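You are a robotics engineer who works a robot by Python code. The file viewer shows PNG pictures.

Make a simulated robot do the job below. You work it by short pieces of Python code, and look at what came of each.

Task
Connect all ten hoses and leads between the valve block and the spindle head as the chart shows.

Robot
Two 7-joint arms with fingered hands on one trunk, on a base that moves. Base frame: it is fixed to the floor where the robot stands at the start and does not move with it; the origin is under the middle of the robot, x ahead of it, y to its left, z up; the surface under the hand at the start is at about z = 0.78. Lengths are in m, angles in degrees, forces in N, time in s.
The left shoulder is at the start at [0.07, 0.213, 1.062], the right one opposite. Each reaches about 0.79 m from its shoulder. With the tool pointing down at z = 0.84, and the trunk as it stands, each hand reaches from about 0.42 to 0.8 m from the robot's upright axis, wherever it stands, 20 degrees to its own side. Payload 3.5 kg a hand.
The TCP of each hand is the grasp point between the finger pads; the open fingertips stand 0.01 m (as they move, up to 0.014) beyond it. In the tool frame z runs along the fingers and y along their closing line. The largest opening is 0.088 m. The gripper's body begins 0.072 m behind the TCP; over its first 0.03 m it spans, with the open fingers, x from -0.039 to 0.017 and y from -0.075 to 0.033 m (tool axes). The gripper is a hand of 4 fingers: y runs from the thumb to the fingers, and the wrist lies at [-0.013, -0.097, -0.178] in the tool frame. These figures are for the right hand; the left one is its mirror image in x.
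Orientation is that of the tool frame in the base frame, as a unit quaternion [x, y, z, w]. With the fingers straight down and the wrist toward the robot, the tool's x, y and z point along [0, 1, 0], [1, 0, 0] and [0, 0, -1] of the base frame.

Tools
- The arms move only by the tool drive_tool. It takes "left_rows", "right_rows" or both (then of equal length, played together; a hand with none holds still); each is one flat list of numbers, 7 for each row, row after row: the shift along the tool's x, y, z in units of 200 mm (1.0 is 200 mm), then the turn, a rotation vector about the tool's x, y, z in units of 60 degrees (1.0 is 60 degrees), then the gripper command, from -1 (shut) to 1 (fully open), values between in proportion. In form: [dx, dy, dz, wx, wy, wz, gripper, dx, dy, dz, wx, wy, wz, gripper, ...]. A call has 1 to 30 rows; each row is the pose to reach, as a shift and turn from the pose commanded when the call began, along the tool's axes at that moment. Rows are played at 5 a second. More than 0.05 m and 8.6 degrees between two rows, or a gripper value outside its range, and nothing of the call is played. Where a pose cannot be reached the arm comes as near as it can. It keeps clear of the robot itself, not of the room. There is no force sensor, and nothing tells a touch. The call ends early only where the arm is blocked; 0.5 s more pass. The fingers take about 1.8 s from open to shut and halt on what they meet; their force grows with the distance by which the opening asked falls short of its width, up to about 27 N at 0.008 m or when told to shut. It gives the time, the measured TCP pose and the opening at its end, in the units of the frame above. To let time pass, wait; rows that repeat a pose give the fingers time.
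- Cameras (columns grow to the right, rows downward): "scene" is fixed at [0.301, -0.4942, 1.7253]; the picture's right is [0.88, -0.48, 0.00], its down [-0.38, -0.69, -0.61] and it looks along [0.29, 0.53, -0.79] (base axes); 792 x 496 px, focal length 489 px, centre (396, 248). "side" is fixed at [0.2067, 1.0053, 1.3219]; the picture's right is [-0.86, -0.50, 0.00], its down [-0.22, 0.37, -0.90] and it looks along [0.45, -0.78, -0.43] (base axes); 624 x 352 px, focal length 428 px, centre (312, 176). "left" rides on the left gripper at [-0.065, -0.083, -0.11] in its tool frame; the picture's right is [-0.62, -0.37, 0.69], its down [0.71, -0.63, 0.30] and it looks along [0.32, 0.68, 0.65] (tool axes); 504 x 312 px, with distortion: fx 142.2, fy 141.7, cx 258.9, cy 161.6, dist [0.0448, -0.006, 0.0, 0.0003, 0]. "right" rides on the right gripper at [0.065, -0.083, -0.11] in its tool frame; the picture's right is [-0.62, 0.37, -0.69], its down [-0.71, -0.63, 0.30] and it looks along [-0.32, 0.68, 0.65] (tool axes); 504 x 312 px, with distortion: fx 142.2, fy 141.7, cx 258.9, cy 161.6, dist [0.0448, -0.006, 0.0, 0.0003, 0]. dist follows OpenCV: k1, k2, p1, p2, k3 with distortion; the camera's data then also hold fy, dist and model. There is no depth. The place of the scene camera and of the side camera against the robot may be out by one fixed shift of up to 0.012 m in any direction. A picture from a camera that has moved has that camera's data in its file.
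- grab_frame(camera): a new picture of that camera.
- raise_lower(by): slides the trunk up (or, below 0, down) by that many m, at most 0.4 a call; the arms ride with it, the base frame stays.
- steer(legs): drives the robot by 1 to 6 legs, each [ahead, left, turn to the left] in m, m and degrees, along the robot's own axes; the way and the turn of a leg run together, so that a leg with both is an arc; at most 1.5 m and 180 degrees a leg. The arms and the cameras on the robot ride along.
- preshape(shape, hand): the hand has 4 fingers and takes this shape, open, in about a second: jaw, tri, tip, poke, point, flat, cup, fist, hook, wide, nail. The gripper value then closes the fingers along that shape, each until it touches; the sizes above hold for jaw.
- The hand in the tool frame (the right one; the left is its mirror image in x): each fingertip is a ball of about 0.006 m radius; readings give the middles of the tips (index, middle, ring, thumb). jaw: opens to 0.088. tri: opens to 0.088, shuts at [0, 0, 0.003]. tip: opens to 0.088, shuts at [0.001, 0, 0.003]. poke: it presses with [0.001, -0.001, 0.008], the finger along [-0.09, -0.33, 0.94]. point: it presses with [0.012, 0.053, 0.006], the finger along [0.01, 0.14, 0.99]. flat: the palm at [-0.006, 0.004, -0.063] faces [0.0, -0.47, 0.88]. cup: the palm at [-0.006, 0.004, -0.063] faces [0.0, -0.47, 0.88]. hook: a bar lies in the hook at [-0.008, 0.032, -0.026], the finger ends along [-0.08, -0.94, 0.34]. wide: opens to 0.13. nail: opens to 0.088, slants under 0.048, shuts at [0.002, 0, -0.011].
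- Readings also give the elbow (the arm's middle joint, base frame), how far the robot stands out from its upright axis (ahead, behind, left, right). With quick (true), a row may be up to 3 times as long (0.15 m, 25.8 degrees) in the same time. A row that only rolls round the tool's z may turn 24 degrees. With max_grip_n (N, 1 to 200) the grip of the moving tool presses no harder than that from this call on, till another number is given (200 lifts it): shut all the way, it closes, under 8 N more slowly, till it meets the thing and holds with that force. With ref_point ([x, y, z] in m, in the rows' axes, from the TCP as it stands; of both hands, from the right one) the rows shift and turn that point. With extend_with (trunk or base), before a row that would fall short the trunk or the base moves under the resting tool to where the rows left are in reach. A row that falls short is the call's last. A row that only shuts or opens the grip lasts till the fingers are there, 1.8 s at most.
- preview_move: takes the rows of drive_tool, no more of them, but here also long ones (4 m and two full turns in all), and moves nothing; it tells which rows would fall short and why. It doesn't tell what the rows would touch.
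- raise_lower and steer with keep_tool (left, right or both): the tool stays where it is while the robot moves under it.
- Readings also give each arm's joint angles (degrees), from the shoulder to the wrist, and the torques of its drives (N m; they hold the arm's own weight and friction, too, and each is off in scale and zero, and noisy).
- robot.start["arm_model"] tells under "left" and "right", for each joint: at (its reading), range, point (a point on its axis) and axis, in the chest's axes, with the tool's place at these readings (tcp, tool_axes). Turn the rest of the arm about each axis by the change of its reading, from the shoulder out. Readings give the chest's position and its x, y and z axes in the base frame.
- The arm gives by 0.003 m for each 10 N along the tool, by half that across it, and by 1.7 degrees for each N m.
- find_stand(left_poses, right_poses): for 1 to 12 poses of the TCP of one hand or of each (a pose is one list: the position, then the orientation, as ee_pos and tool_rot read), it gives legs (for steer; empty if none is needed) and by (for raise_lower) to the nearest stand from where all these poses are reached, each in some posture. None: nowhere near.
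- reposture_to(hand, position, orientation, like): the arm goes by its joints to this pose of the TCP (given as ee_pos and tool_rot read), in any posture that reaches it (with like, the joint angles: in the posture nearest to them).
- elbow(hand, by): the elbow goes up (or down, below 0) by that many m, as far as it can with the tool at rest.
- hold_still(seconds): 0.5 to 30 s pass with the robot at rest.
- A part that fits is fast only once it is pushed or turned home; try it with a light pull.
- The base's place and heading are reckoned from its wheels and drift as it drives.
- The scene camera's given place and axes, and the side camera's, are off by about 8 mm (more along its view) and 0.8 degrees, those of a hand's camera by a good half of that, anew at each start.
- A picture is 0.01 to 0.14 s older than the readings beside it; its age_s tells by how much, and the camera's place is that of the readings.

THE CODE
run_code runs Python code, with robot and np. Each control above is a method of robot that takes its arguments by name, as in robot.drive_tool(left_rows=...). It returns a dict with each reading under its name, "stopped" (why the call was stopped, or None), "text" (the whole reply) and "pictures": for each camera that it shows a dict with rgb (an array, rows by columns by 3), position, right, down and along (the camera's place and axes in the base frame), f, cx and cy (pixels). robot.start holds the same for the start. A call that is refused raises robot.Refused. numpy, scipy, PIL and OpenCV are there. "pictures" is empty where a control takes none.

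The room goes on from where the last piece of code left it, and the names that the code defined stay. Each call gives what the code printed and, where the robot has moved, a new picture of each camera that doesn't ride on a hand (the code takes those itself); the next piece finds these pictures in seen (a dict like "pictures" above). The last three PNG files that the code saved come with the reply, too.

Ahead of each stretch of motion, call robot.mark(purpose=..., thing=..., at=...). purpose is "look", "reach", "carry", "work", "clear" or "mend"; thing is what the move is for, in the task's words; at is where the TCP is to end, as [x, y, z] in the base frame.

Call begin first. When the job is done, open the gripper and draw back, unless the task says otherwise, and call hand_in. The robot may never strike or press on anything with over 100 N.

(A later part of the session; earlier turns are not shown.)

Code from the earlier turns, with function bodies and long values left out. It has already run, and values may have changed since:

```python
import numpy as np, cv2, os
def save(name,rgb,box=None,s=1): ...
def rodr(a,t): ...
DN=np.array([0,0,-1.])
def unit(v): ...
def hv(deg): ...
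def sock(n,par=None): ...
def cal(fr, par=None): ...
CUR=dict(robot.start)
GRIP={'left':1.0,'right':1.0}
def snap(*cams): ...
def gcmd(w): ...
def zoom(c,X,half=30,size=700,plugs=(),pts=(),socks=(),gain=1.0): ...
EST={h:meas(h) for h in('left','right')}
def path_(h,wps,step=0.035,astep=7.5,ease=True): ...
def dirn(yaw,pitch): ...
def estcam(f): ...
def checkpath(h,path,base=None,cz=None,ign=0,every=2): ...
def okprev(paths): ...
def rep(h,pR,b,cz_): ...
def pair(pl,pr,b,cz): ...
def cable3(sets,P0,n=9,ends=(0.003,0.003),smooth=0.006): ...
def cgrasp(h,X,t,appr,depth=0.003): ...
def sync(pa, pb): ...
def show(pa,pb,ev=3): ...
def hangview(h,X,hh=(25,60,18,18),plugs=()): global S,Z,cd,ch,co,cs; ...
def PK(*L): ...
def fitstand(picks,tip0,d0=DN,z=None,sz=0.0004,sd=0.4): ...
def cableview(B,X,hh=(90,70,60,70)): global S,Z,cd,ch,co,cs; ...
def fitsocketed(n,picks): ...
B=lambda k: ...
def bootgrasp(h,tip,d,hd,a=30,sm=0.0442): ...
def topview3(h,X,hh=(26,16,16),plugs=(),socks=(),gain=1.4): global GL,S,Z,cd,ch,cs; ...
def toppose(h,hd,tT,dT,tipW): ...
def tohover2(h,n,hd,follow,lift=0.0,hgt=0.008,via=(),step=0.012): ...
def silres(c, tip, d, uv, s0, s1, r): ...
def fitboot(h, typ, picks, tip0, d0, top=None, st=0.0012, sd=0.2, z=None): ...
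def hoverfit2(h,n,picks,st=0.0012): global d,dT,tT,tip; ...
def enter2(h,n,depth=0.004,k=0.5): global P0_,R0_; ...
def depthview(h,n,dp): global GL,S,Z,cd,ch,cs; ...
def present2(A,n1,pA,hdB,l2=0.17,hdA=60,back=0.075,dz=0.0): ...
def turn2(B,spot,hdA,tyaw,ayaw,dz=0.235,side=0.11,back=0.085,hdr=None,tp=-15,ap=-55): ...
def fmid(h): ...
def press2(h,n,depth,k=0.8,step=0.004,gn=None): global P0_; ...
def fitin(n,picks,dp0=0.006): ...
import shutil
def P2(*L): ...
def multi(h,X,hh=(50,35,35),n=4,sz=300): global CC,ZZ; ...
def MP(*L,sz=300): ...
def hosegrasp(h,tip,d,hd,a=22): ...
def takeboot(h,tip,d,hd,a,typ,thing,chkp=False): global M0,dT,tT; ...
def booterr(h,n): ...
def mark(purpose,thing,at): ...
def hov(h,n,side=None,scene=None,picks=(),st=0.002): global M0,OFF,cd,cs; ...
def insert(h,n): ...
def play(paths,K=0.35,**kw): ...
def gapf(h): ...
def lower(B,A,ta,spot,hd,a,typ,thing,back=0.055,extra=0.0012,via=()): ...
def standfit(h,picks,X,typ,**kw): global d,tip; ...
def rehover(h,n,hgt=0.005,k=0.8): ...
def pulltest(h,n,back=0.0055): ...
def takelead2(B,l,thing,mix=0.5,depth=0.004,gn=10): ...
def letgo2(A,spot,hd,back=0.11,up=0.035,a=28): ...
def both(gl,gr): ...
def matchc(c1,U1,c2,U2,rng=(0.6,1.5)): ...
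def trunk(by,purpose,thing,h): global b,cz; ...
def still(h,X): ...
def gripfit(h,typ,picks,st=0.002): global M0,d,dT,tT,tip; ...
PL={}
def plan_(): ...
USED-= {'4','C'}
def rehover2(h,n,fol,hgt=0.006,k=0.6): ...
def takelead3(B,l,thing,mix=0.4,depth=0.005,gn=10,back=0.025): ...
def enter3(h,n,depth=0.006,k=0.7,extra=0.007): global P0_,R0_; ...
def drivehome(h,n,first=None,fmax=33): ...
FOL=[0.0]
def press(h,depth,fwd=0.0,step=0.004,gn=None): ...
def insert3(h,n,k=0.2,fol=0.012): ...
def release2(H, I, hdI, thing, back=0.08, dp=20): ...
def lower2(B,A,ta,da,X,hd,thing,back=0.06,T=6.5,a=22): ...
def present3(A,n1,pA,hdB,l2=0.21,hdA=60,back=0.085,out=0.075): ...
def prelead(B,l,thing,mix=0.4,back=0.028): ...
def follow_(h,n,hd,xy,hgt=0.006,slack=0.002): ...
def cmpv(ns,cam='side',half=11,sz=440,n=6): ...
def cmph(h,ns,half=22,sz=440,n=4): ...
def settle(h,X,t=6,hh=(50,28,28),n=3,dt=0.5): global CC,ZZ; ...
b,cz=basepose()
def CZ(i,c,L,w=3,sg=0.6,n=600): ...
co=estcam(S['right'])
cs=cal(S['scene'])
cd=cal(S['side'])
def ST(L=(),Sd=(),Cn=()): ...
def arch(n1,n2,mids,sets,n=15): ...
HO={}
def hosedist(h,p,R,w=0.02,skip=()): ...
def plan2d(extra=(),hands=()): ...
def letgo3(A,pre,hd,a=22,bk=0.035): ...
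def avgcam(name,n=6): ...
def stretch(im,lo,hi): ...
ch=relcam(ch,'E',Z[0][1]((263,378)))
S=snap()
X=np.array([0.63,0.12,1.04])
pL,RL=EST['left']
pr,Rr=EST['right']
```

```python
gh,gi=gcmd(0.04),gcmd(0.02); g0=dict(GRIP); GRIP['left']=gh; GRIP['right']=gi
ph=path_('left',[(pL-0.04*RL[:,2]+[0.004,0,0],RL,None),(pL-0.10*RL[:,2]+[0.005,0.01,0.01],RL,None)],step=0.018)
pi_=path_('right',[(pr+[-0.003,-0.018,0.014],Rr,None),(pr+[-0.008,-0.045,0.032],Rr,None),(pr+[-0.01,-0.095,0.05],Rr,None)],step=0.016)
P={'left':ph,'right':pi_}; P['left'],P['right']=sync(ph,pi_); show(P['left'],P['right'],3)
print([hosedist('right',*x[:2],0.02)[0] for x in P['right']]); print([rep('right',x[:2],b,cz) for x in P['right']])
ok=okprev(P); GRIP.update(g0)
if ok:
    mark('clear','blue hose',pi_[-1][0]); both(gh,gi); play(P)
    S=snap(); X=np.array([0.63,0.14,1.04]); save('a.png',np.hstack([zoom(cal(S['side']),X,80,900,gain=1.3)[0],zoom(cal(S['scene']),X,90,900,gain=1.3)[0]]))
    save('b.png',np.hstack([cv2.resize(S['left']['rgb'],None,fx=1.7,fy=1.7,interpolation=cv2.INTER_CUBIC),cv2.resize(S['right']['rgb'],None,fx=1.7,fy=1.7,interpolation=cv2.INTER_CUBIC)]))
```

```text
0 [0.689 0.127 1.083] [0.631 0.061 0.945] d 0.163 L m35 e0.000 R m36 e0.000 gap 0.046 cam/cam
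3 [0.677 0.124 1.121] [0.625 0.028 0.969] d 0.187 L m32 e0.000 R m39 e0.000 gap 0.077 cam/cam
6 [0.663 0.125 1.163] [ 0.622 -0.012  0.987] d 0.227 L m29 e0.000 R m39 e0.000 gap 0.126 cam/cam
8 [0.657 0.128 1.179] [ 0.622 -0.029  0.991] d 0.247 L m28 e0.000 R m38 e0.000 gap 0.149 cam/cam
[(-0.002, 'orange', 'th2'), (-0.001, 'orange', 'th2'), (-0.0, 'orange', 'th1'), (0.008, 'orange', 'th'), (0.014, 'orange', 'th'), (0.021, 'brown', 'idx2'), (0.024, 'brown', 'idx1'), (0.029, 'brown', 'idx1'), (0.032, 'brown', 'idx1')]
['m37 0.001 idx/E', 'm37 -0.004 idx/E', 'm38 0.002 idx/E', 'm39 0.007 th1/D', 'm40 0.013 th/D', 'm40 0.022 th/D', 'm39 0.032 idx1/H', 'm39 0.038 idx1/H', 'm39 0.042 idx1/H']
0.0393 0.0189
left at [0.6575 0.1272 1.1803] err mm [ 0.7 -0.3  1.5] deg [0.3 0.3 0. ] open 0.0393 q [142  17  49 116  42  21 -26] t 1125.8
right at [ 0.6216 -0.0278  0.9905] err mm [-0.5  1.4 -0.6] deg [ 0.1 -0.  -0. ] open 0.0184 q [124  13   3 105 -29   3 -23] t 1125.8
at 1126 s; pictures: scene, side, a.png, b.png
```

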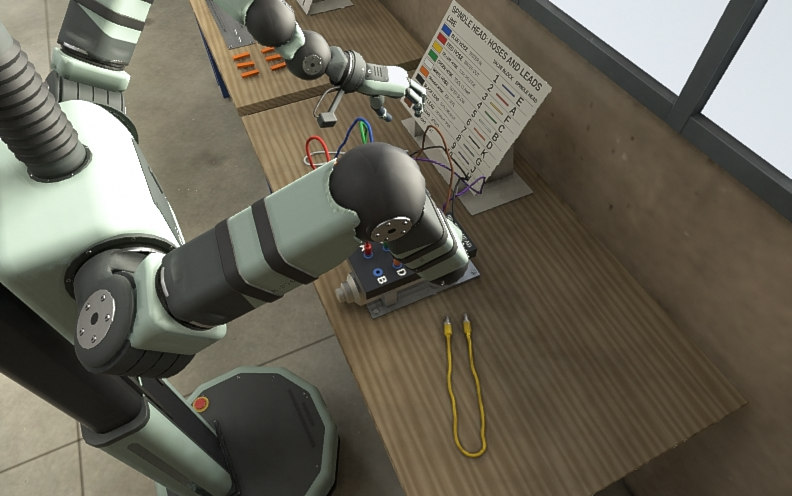

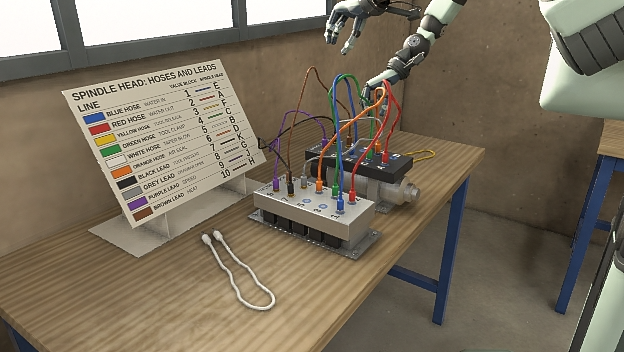

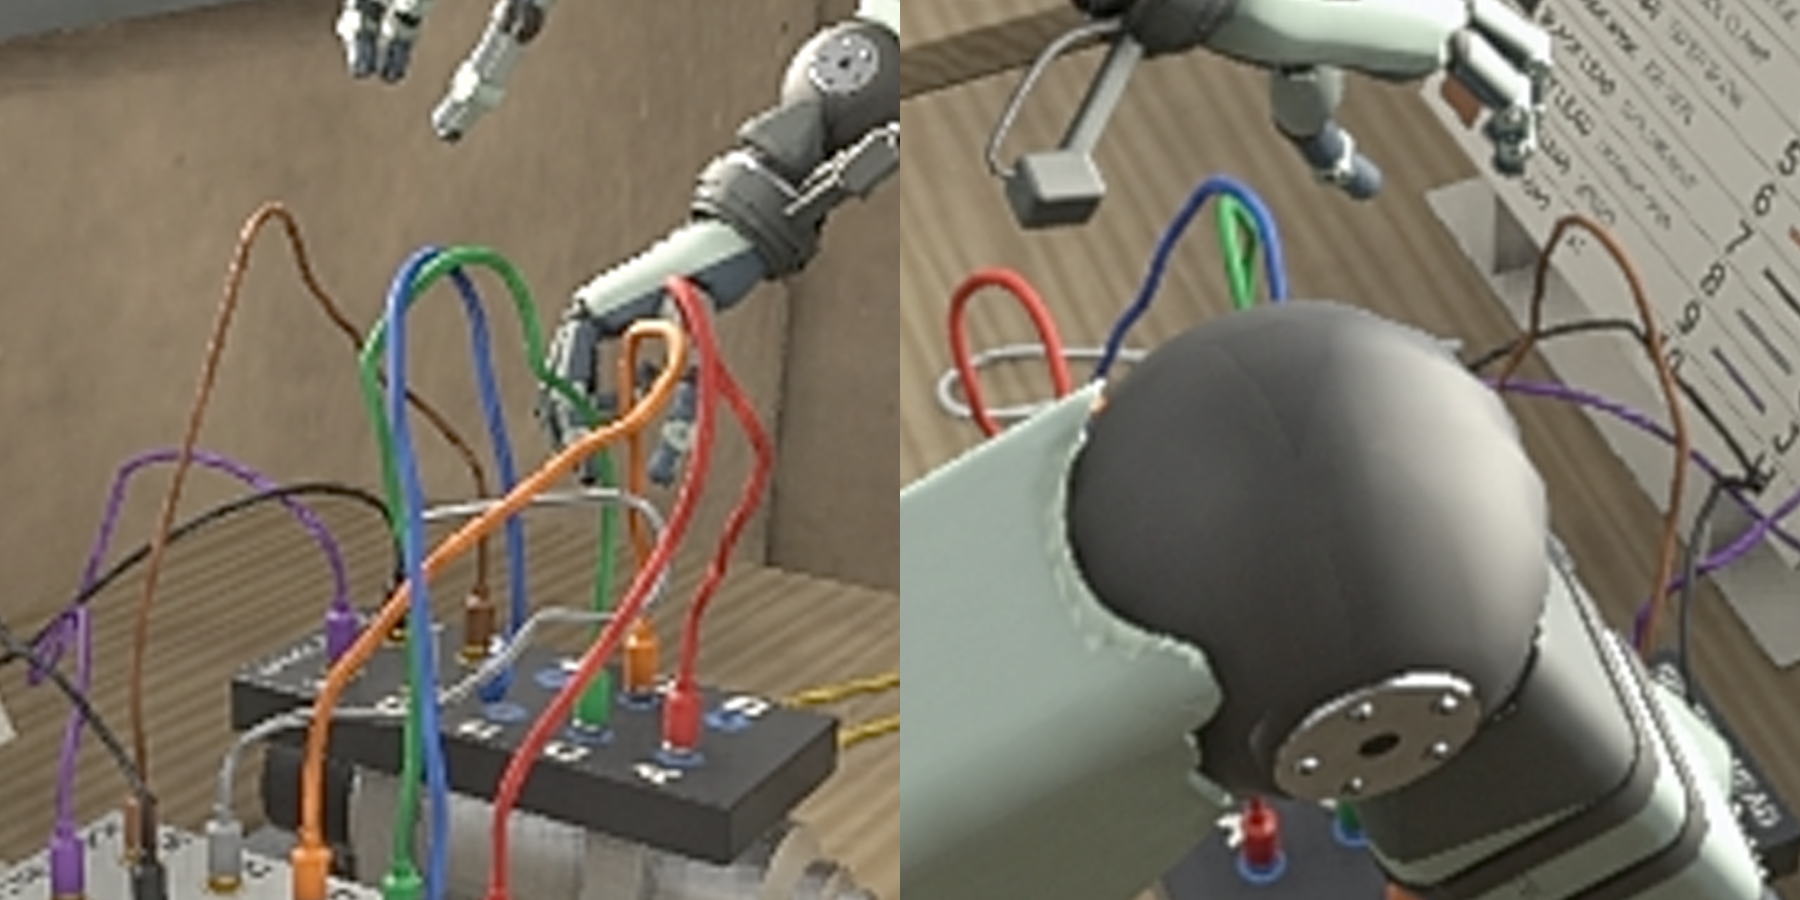

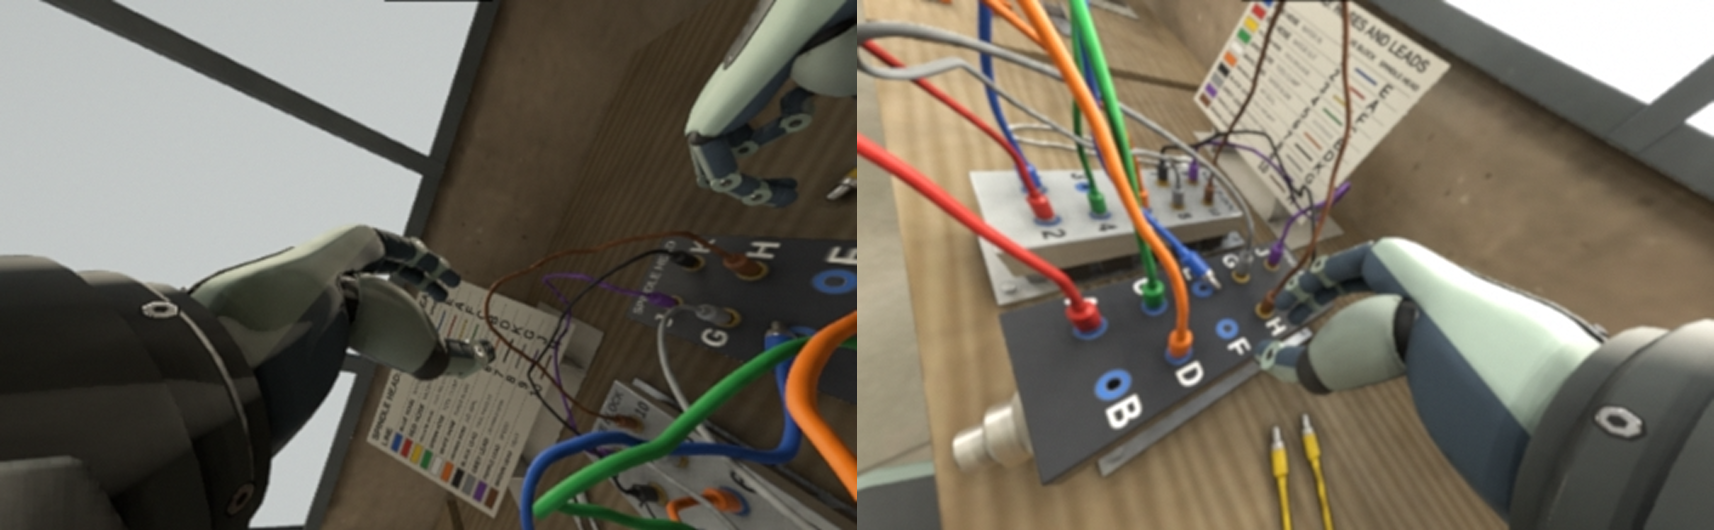

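```python
MEND=True; USED.discard('E')
X=sock('E')+[0.0,0.0,0.02]; hangview('right',X,hh=(25,40,22,18)); shutil.copy('a.png','c.png')
cmpv(['1','2','4','6','A','C','D'],cam='side')
```

```text
loc right ['B', 'F'] shift mm [-0.   0.5  0.1] deg [ 0.02  0.   -0.01] rms px 0.05
at 1126 s; pictures: c.png
```

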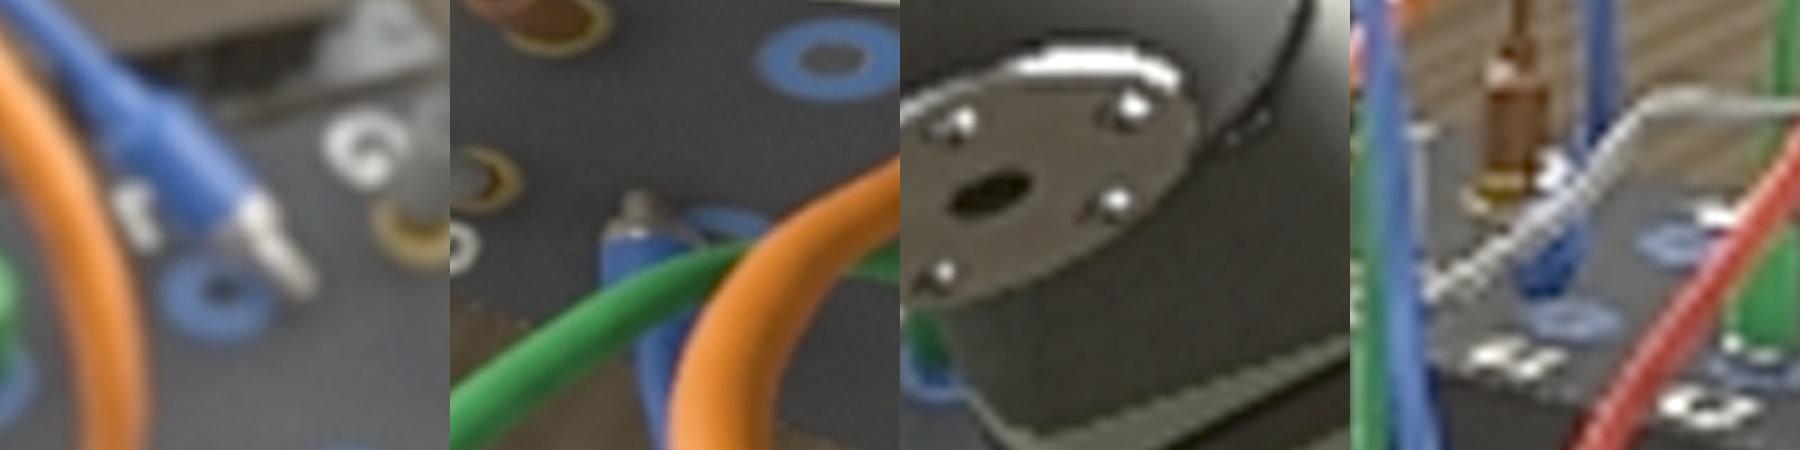

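```python
picks=PK((0,0.0,303,285,0.6),(0,0.022,228,208,0.7),(0,0.043,148,125,0.7),(0,None,75,50,0.7),(1,0.0,637,205,0.8),(1,0.022,638,255,1.5),(3,0.022,1542,278,0.8),(3,0.053,1592,160,1.0))
tip,d=fitstand(picks,np.array([0.648,0.06,0.898]),d0=unit(np.array([0.4,-0.3,-0.8])),z=0.898,sz=0.0015)
save('c.png',np.hstack([zoom(c,X,k,450,gain=1.4,plugs=[(tip,d,'hose')])[0] for c,k in zip((ch,co,cs,cd),(25,40,22,18))]))
cmpv(['1','2','4','6','A','C'],cam='side',sz=290)
```

```text
res [-0.2 -0.6 -0.6  0.1  0.   0.6  0.7  0.  -0.2  0.5  1.  -0.6  0.1 -2.8 -1.3  2. ] sd mm [0.6 0.8 0.9] deg [2.4 1.4] tip [0.6483 0.0616 0.8977] d [ 0.448 -0.529 -0.721] lean 44
at 1126 s; pictures: c.png, a.png
```

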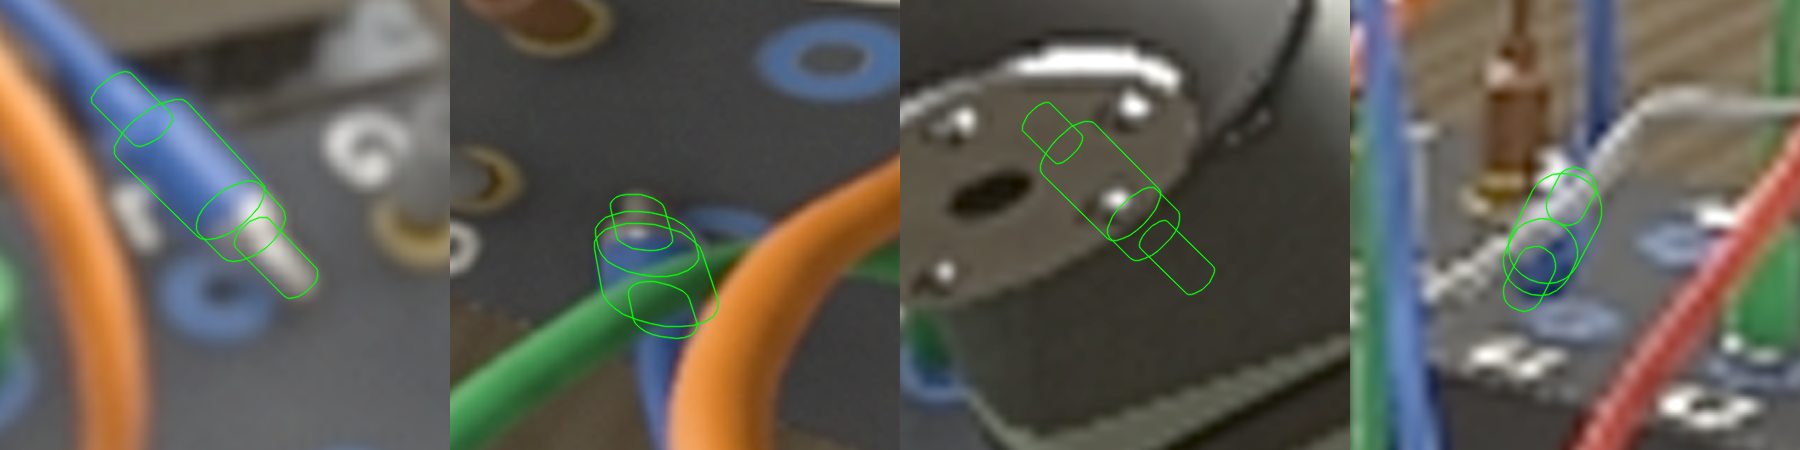

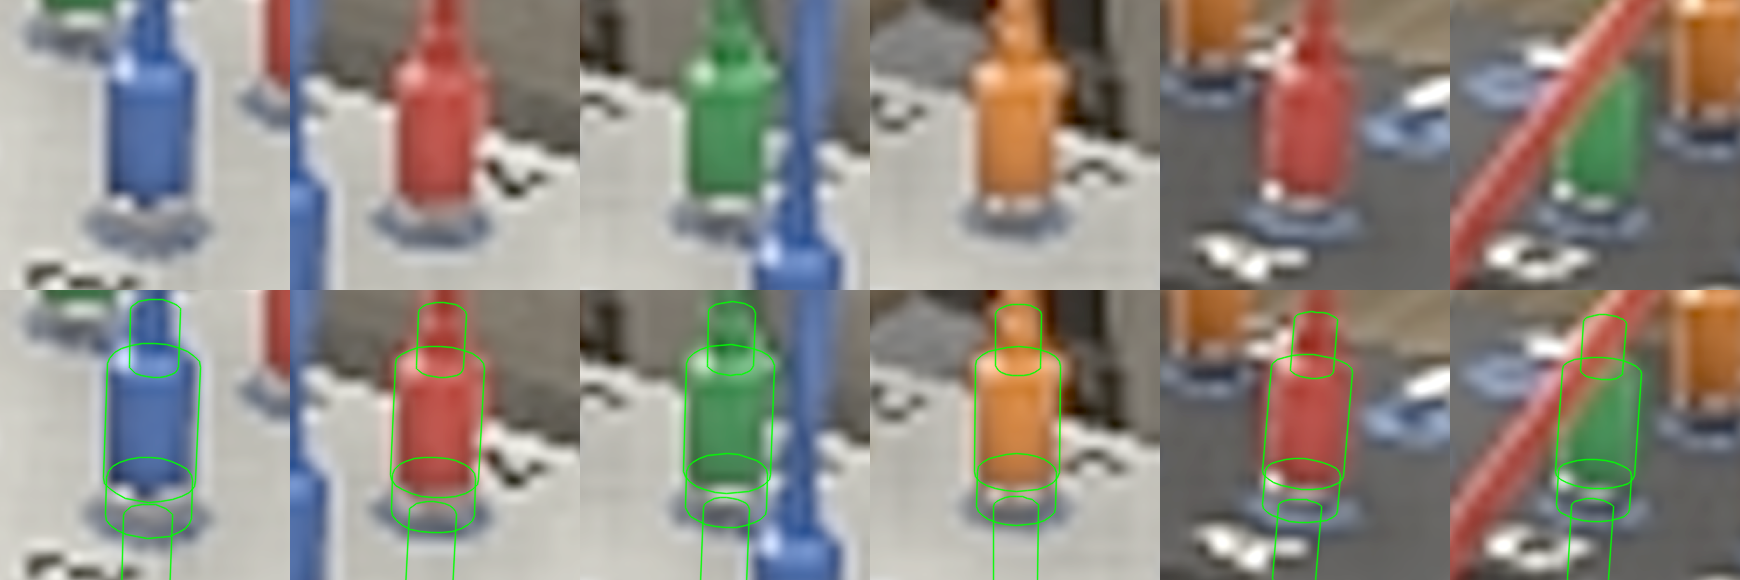

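```python
S=snap(); ch=estcam(S['right']); co=estcam(S['left']); cs=cal(S['scene']); cd=cal(S['side'])
Xc=np.array([0.62,0.15,1.03]); Z=[zoom(co,[0.63,0.14,1.07],100,900,gain=1.5),zoom(cd,Xc,70,900,gain=1.3)]; save('a.png',np.hstack([z[0] for z in Z]))
Z2=[zoom(ch,[0.62,0.14,1.0],100,900,gain=1.2),zoom(cs,[0.62,0.18,1.08],45,900,gain=1.3)]; save('b.png',np.hstack([z[0] for z in Z2]))
```

```text
at 1126 s; pictures: a.png, b.png
```

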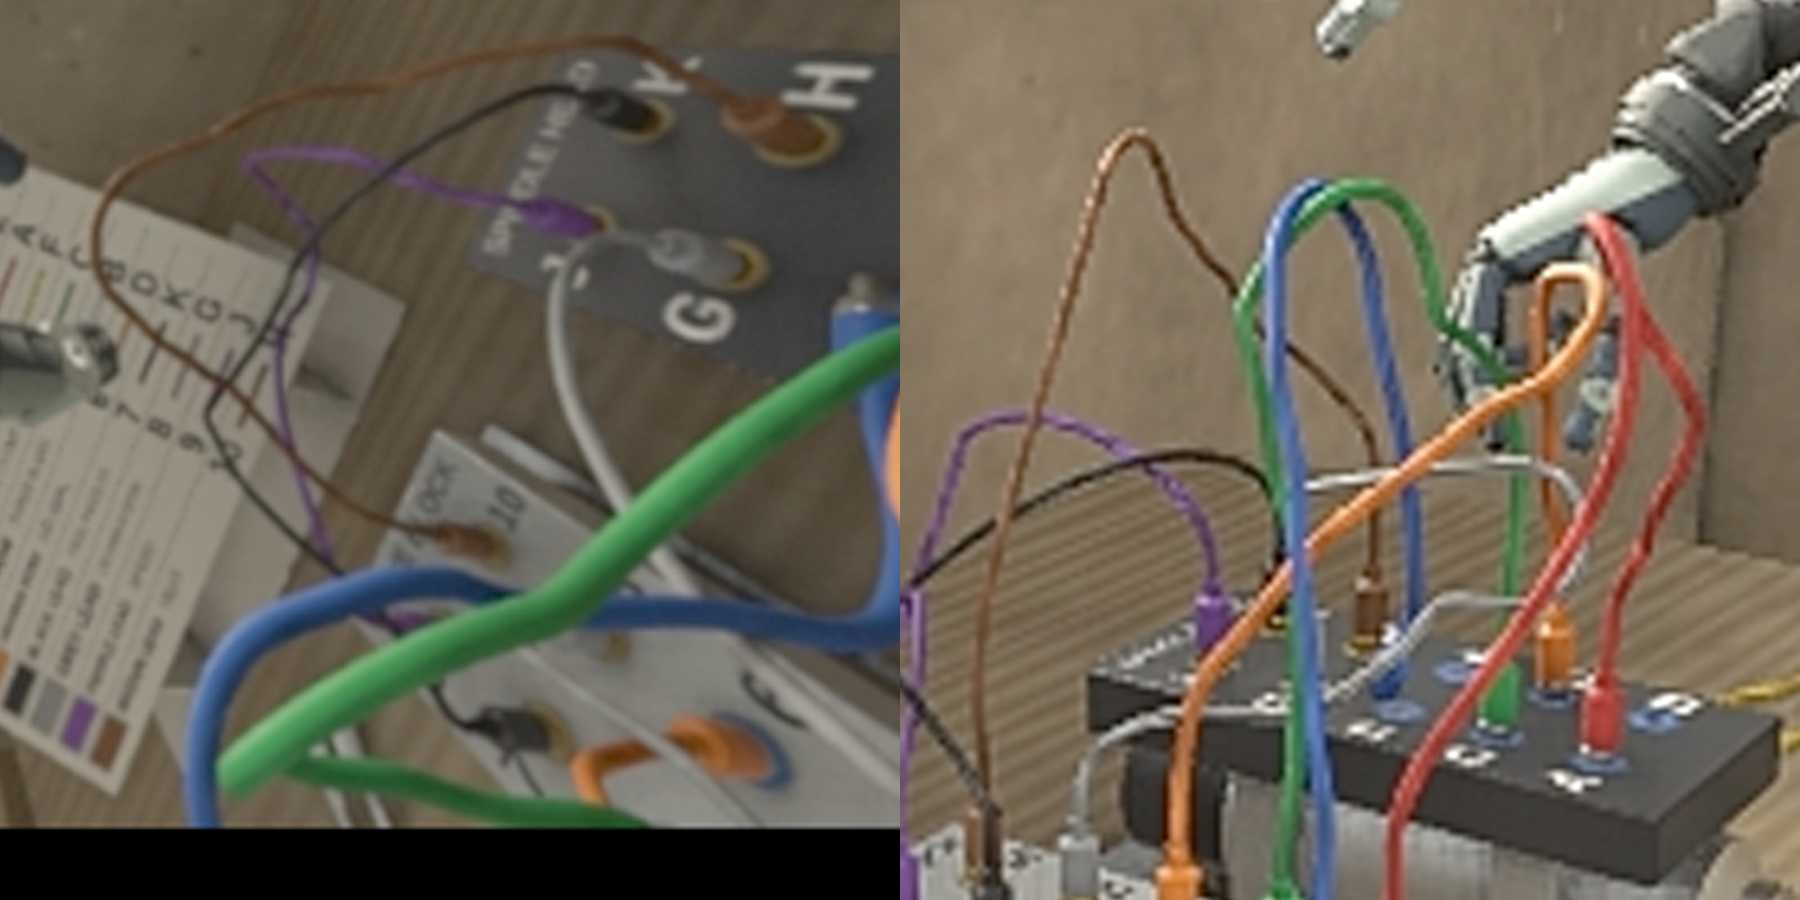

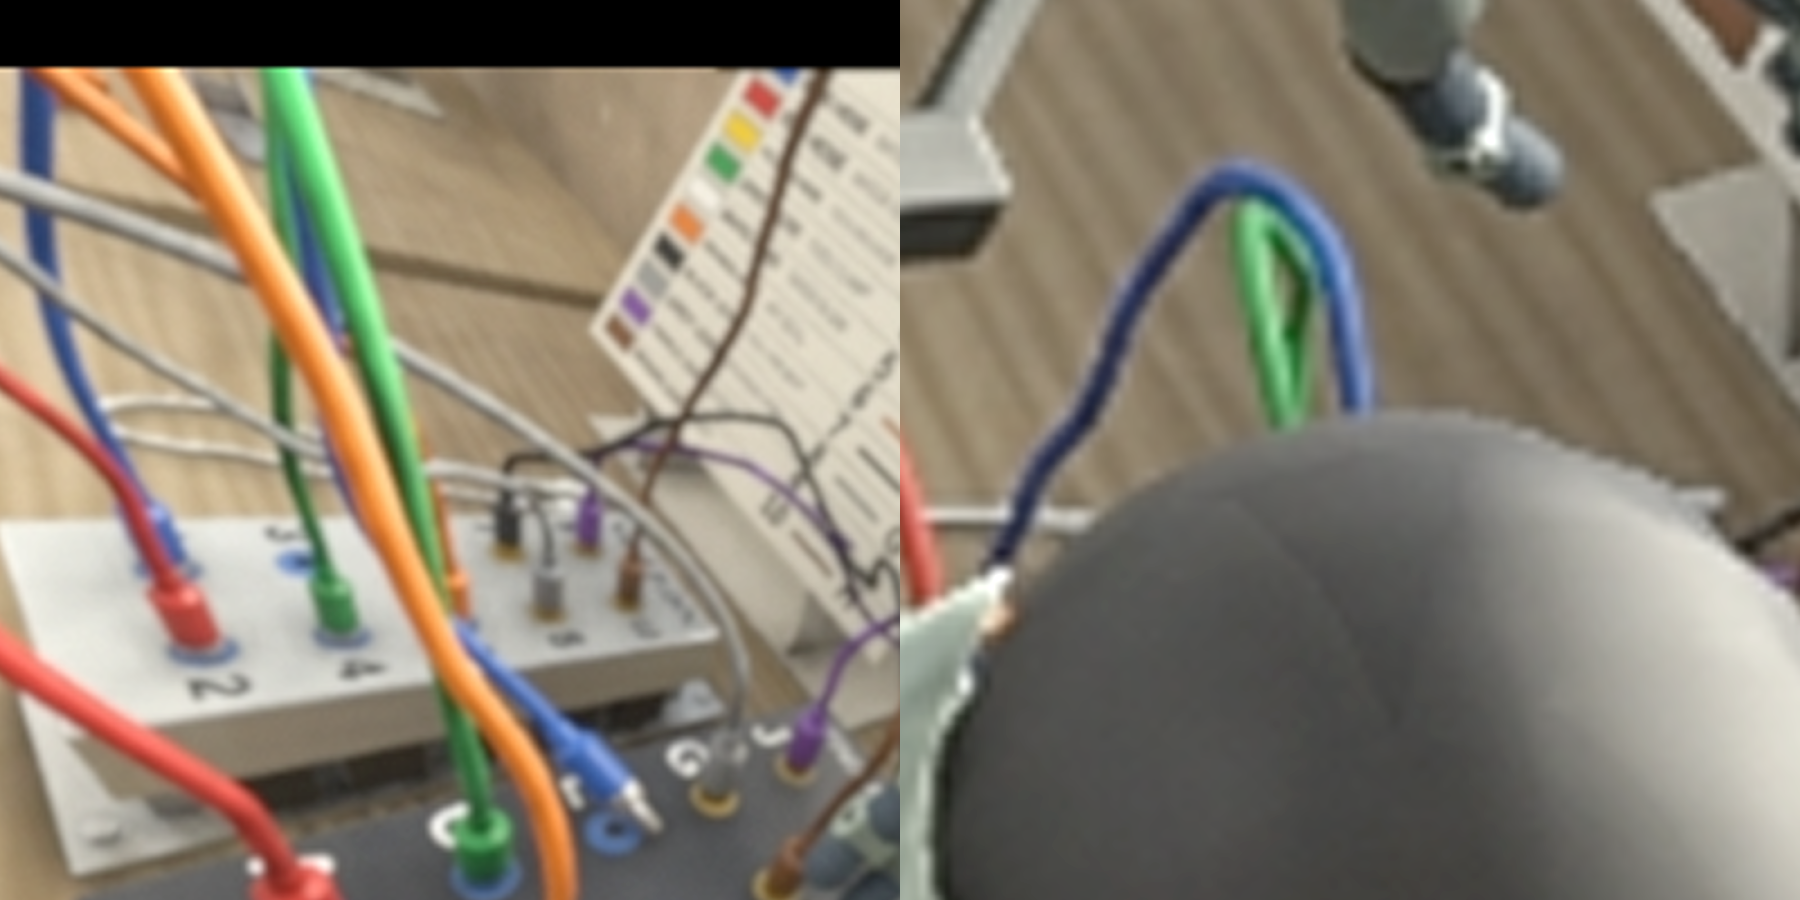

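```python
def S4(L=(),Sd=(),Rr_=(),Cn=()):
    o=[]
    if L: o.append((co,np.array([Z[0][1](p) for p in L]),1.0))
    if Sd: o.append((cd,np.array([Z[1][1]((x-900,y)) for x,y in Sd]),0.6))
    if Rr_: o.append((ch,np.array([Z2[0][1](p) for p in Rr_]),1.0))
    if Cn: o.append((cs,np.array([Z2[1][1]((x-900,y)) for x,y in Cn]),0.6))
    return o
setsB=S4([(203,810),(207,700),(245,642),(320,603),(400,583),(450,585),(650,613),(740,620),(830,633),(880,615),(892,550),(880,450)],
 [(1324,880),(1320,780),(1305,680),(1298,560),(1293,460),(1278,370),(1275,270),(1288,215),(1315,187),(1352,215),(1372,280),(1388,360),(1405,440),(1412,520),(1415,600)],
 [(130,490),(85,400),(50,300),(38,200),(35,110),(305,230),(325,320),(332,470),(370,545),(480,650),(530,705)],
 [(1005,550),(1040,470),(1090,410),(1125,320),(1175,235),(1235,175),(1290,200),(1335,270),(1355,390)])
C,sl,at=cable3(setsB,[sock('1')+[0,0,0.04],[0.57,0.28,0.98],[0.6,0.25,1.07],[0.63,0.2,1.12],[0.63,0.16,1.06],[0.615,0.12,0.98],tip-0.053*d],n=17,ends=(0.002,0.002),smooth=0.012); print(sl[-1]); HO['blue']=C
for l in (-0.04,-0.08,-0.12,-0.14,-0.16,-0.18,-0.2,-0.22,-0.25): print(l,*[x.round(3) for x in at(l)])
HO['green']=arch('4','C',[[0.62,0.22,1.05],[0.62,0.19,1.11],[0.60,0.11,1.05]],S4([(630,818),(500,808),(400,778),(310,765),(240,778),(330,715),(450,650),(560,605),(660,515),(770,425),(880,360)],[(1287,860),(1295,700),(1280,520),(1262,420),(1245,320),(1260,275),(1305,220),(1360,187),(1410,215),(1432,280),(1450,330),(1505,375),(1517,450),(1513,600)],[(318,560),(285,430),(280,330),(280,170),(295,110),(345,280),(400,450),(440,600),(480,780)],[(1297,390),(1308,280),(1275,222),(1248,230),(1265,330),(1283,410)]))
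plan2d([],[('left',*EST['left']),('right',*EST['right'])])
```

```text
cable res [-0.9 -0.7 -0.4 -0.8  0.3 -0.1 -0.5  0.1 -0.9  1.6  1.  -0.1 -0.1 -0.   0.5  0.1 -0.2  0.1 -0.1  0.2  0.6  0.4 -0.  -0.   0.9  0.  -0.1 -0.  -0.  -0.1  0.4  0.2  0.1
  1.4 -2.2 -1.8 -0.3 -0.9 -0.8  0.2 -0.3  0.1 -0.1  1.   0.6  1.4  0.6]
0.5141502343680067
-0.04 [0.61  0.122 0.954] [ 0.457 -0.645 -0.613] [-0.    -0.003  0.003]
-0.08 [0.596 0.142 0.985] [ 0.111 -0.335 -0.936] [-0.    -0.002  0.001]
-0.12 [0.599 0.15  1.024] [-0.111 -0.127 -0.986] [-0.001 -0.001  0.   ]
-0.14 [0.601 0.152 1.044] [-0.129 -0.122 -0.984] [-0.001 -0.001  0.   ]
-0.16 [0.605 0.155 1.064] [-0.197 -0.142 -0.97 ] [-0.001 -0.001  0.   ]
-0.18 [0.608 0.158 1.082] [-0.169 -0.162 -0.972] [-0.001 -0.001  0.   ]
-0.2 [0.611 0.162 1.102] [-0.141 -0.333 -0.932] [-0.001 -0.001  0.   ]
-0.22 [0.614 0.172 1.119] [-0.15  -0.643 -0.751] [-0.001 -0.001  0.001]
-0.25 [0.617 0.198 1.13 ] [ 0.017 -0.996  0.084] [-0.001  0.     0.001]
cable res [-0.9  0.1 -1.   1.  -0.6 -1.1  0.2 -0.2 -0.6 -0.6 -0.6 -0.3  0.3  0.9 -0.4  0.7 -0.5 -0.2  1.9  0.1 -0.3  0.1  1.1  0.1  0.3  0.  -0.1  0.8  0.5  1.3  0.4  1.2 -0.5
  0.3 -0.6 -1.3  0.2  1.3  1.5  1.2]
4 C len 0.508
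[[0.602, 0.229, 0.901], [0.602, 0.225, 0.942], [0.604, 0.217, 0.981], [0.613, 0.212, 1.019], [0.622, 0.217, 1.058], [0.627, 0.217, 1.098], [0.608, 0.2, 1.128], [0.594, 0.164, 1.118], [0.593, 0.14, 1.082], [0.592, 0.105, 1.057], [0.589, 0.077, 1.024], [0.589, 0.065, 0.98]]
at 1126 s; pictures: a.png
```

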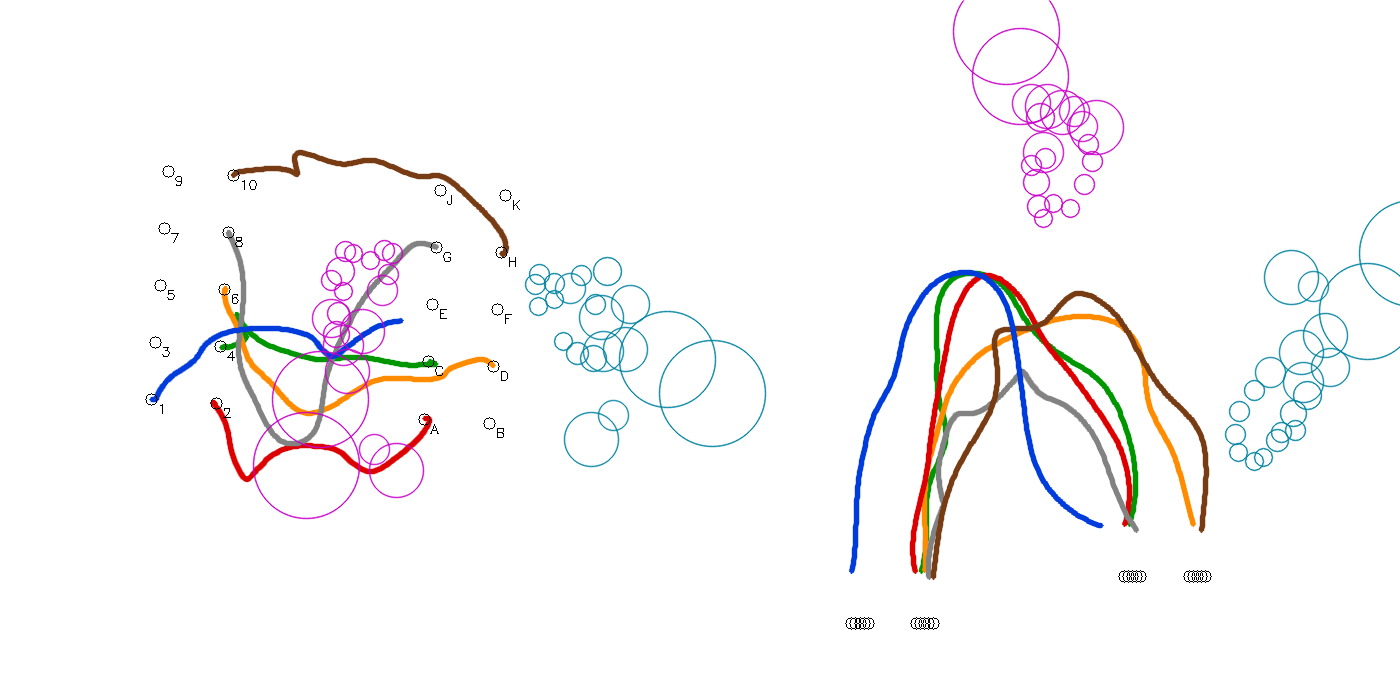

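```python
for l in (-0.21,-0.22,-0.23):
    X,t,_=at(l); G=HO['green']; j=np.linalg.norm(G-X,axis=1).argmin(); print(l,X.round(4),t.round(2),'green',((G[j]-X)*1000).round(1))
X,t,_=at(-0.222)
for tp in (-25,-35):
  for be in (-15,0,15):
    th_=dirn(-98,tp); ap=rodr(th_,np.radians(be))@unit(DN-(DN@th_)*th_); pg,Rg=cgrasp('left',X,th_,ap,0.004); pg=pg+0.005*Rg[:,1]
    print(tp,be,Rg[:,2].round(2),pair((pg,Rg),EST['right'],b,cz)[0],hosedist('left',pg,Rg,0.02,skip=('blue',))[:3],hosedist('left',pg,Rg,0.02,skip=('green','red','orange','grey','brown')))
```

```text
-0.21 [0.6127 0.1663 1.111 ] [-0.15 -0.48 -0.86] green [-18.3  -2.6   6.5]
-0.22 [0.6143 0.1718 1.1191] [-0.15 -0.64 -0.75] green [-17.1   1.9   6.6]
-0.23 [0.6156 0.1788 1.1255] [-0.12 -0.82 -0.56] green [-15.6   4.2   3.5]
-25 -15 [-0.2   0.44 -0.88] L m17 e0.000 R m39 e0.000 gap 0.105 cam/cam [(-0.001, 'green', 'th'), (0.052, 'orange', 'th1'), (0.056, 'red', 'th1')] [(0.002, 'blue', 'th')]
-25 0 [ 0.06  0.42 -0.91] L m22 e0.000 R m39 e0.000 gap 0.107 cam/cam [(-0.004, 'green', 'th1'), (0.048, 'orange', 'th1'), (0.048, 'red', 'th2')] [(0.002, 'blue', 'th')]
-25 15 [ 0.31  0.37 -0.88] L m21 e0.000 R m39 e0.000 gap 0.116 cam/cam [(-0.004, 'green', 'th1'), (0.037, 'red', 'th2'), (0.045, 'orange', 'th1')] [(0.001, 'blue', 'th')]
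-35 -15 [-0.18  0.58 -0.79] L m8 e0.000 R m39 e0.000 gap 0.080 cam/cam [(-0.001, 'green', 'th'), (0.049, 'orange', 'th1'), (0.056, 'red', 'th1')] [(0.002, 'blue', 'th')]
-35 0 [ 0.08  0.57 -0.82] L m14 e0.000 R m39 e0.000 gap 0.088 cam/cam [(-0.004, 'green', 'th1'), (0.047, 'orange', 'th1'), (0.047, 'red', 'th2')] [(0.002, 'blue', 'th')]
-35 15 [ 0.33  0.51 -0.79] L m15 e0.000 R m39 e0.000 gap 0.105 cam/cam [(-0.004, 'green', 'th1'), (0.037, 'red', 'th2'), (0.045, 'orange', 'th1')] [(0.002, 'blue', 'th')]
at 1126 s; pictures: none, as the robot has not moved
```

```python
th_=dirn(-98,-30); ap=rodr(th_,np.radians(-12))@unit(DN-(DN@th_)*th_); pg,Rg=cgrasp('left',X,th_,ap,0.004); pg=pg+0.005*Rg[:,1]; pre=pg-0.034*Rg[:,2]
pa=path_('left',[(pre,Rg,gcmd(0.02))],step=0.016,astep=6); print([hosedist('left',*x[:2],(x[2]+1)*0.044)[0] for x in pa])
if checkpath('left',pa)>0.005 and okprev({'left':pa}):
    mark('reach','blue hose',pg); play({'left':pa}); co_old=co; cableview('left',X,hh=(60,70,25,25))
```

```text
[(0.05, 'blue', 'th'), (0.047, 'blue', 'th'), (0.042, 'blue', 'th'), (0.038, 'blue', 'th'), (0.034, 'blue', 'th'), (0.03, 'blue', 'th'), (0.026, 'blue', 'th'), (0.021, 'green', 'th'), (0.019, 'green', 'th')]
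left rows 9 min margin 13 ikerr 0.000 closest 0.185 ('idx', 'C', 8)
left at [0.6238 0.1547 1.1491] err mm [-0.1 -1.1  1.7] deg [ 0.2 -0.  -0.1] open 0.0203 q [139  -9  47  91  68 -19 -19] t 1128.2
at 1128 s; pictures: scene, side, a.png
```

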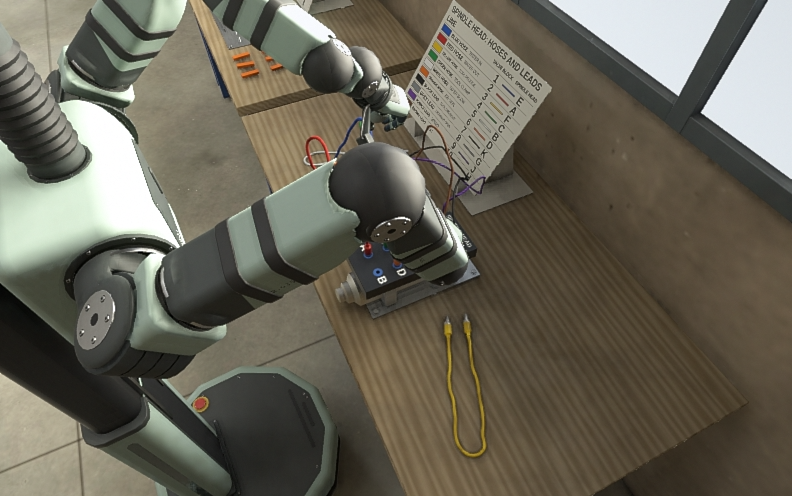

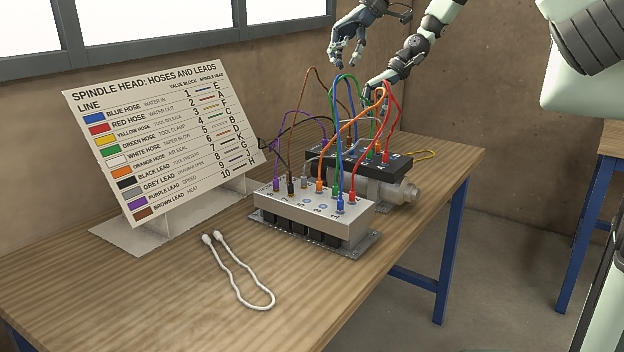

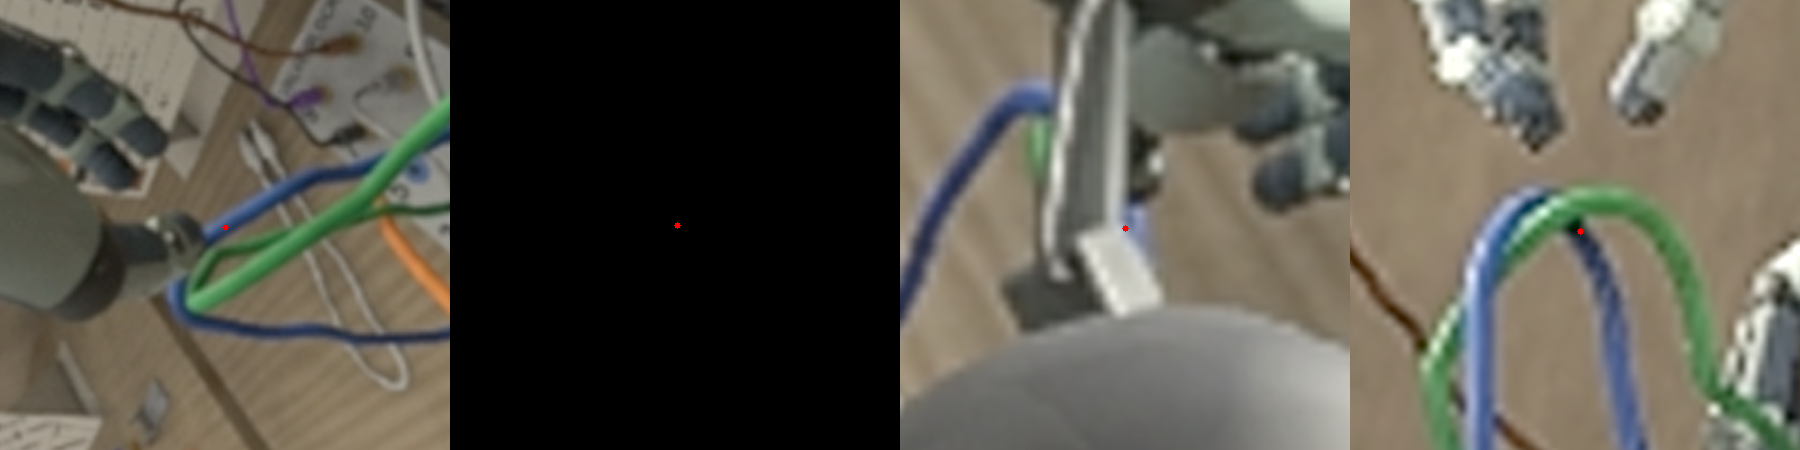

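```python
p,R=EST['left']; ft=[p+R@np.array(x) for x in np.array(CUR['left_fingertips'])[[0,1,3]]]; ft2=[x+pg-p for x in ft]
save('a.png',np.hstack([zoom(c,X,k,900,gain=1.4,pts=list(HO['blue'][::3])+list(HO['green'][::6])+ft)[0] for c,k in ((ch,45),(cd,22))]))
print(np.round(ft2,4),X)
```

```text
[[0.6341 0.169  1.1087]
 [0.6352 0.1803 1.1163]
 [0.604  0.1747 1.1199]] [0.6145 0.1729 1.1203]
at 1128 s; pictures: a.png
```

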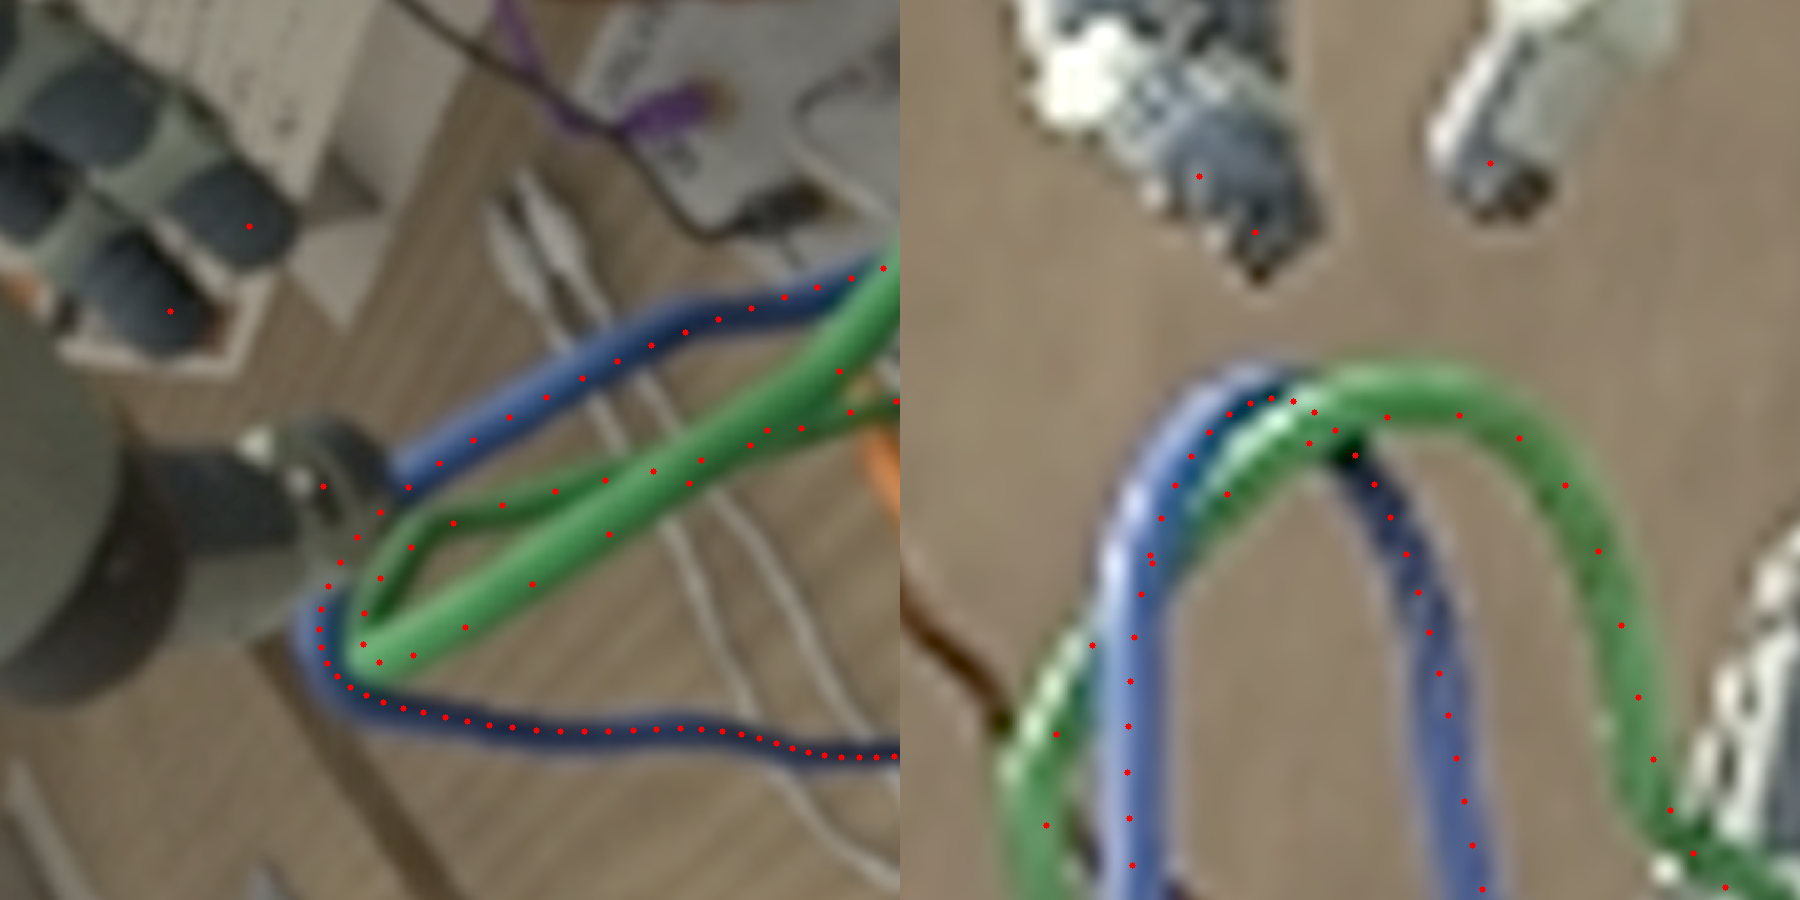

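```python
pg=pg+[0.0013,0,0]-0.0*Rg[:,2]+0.001*Rg[:,2]
pa=path_('left',[(pg,Rg,gcmd(0.02))],step=0.011)
if okprev({'left':pa}):
    play({'left':pa}); f=snap('left','side'); i1=np.hstack([zoom(estcam(f['left']),X,40,450,gain=1.5)[0],zoom(cal(f['side']),X,20,450,gain=1.4)[0]]); save('a.png',i1)
```

```text
left at [0.6198 0.1742 1.1175] err mm [-0.6  0.5 -0.2] deg [ 0.   0.  -0.2] open 0.0204 q [136  -6  46  96  67 -13 -16] t 1130.2
at 1130 s; pictures: scene, side, a.png
```

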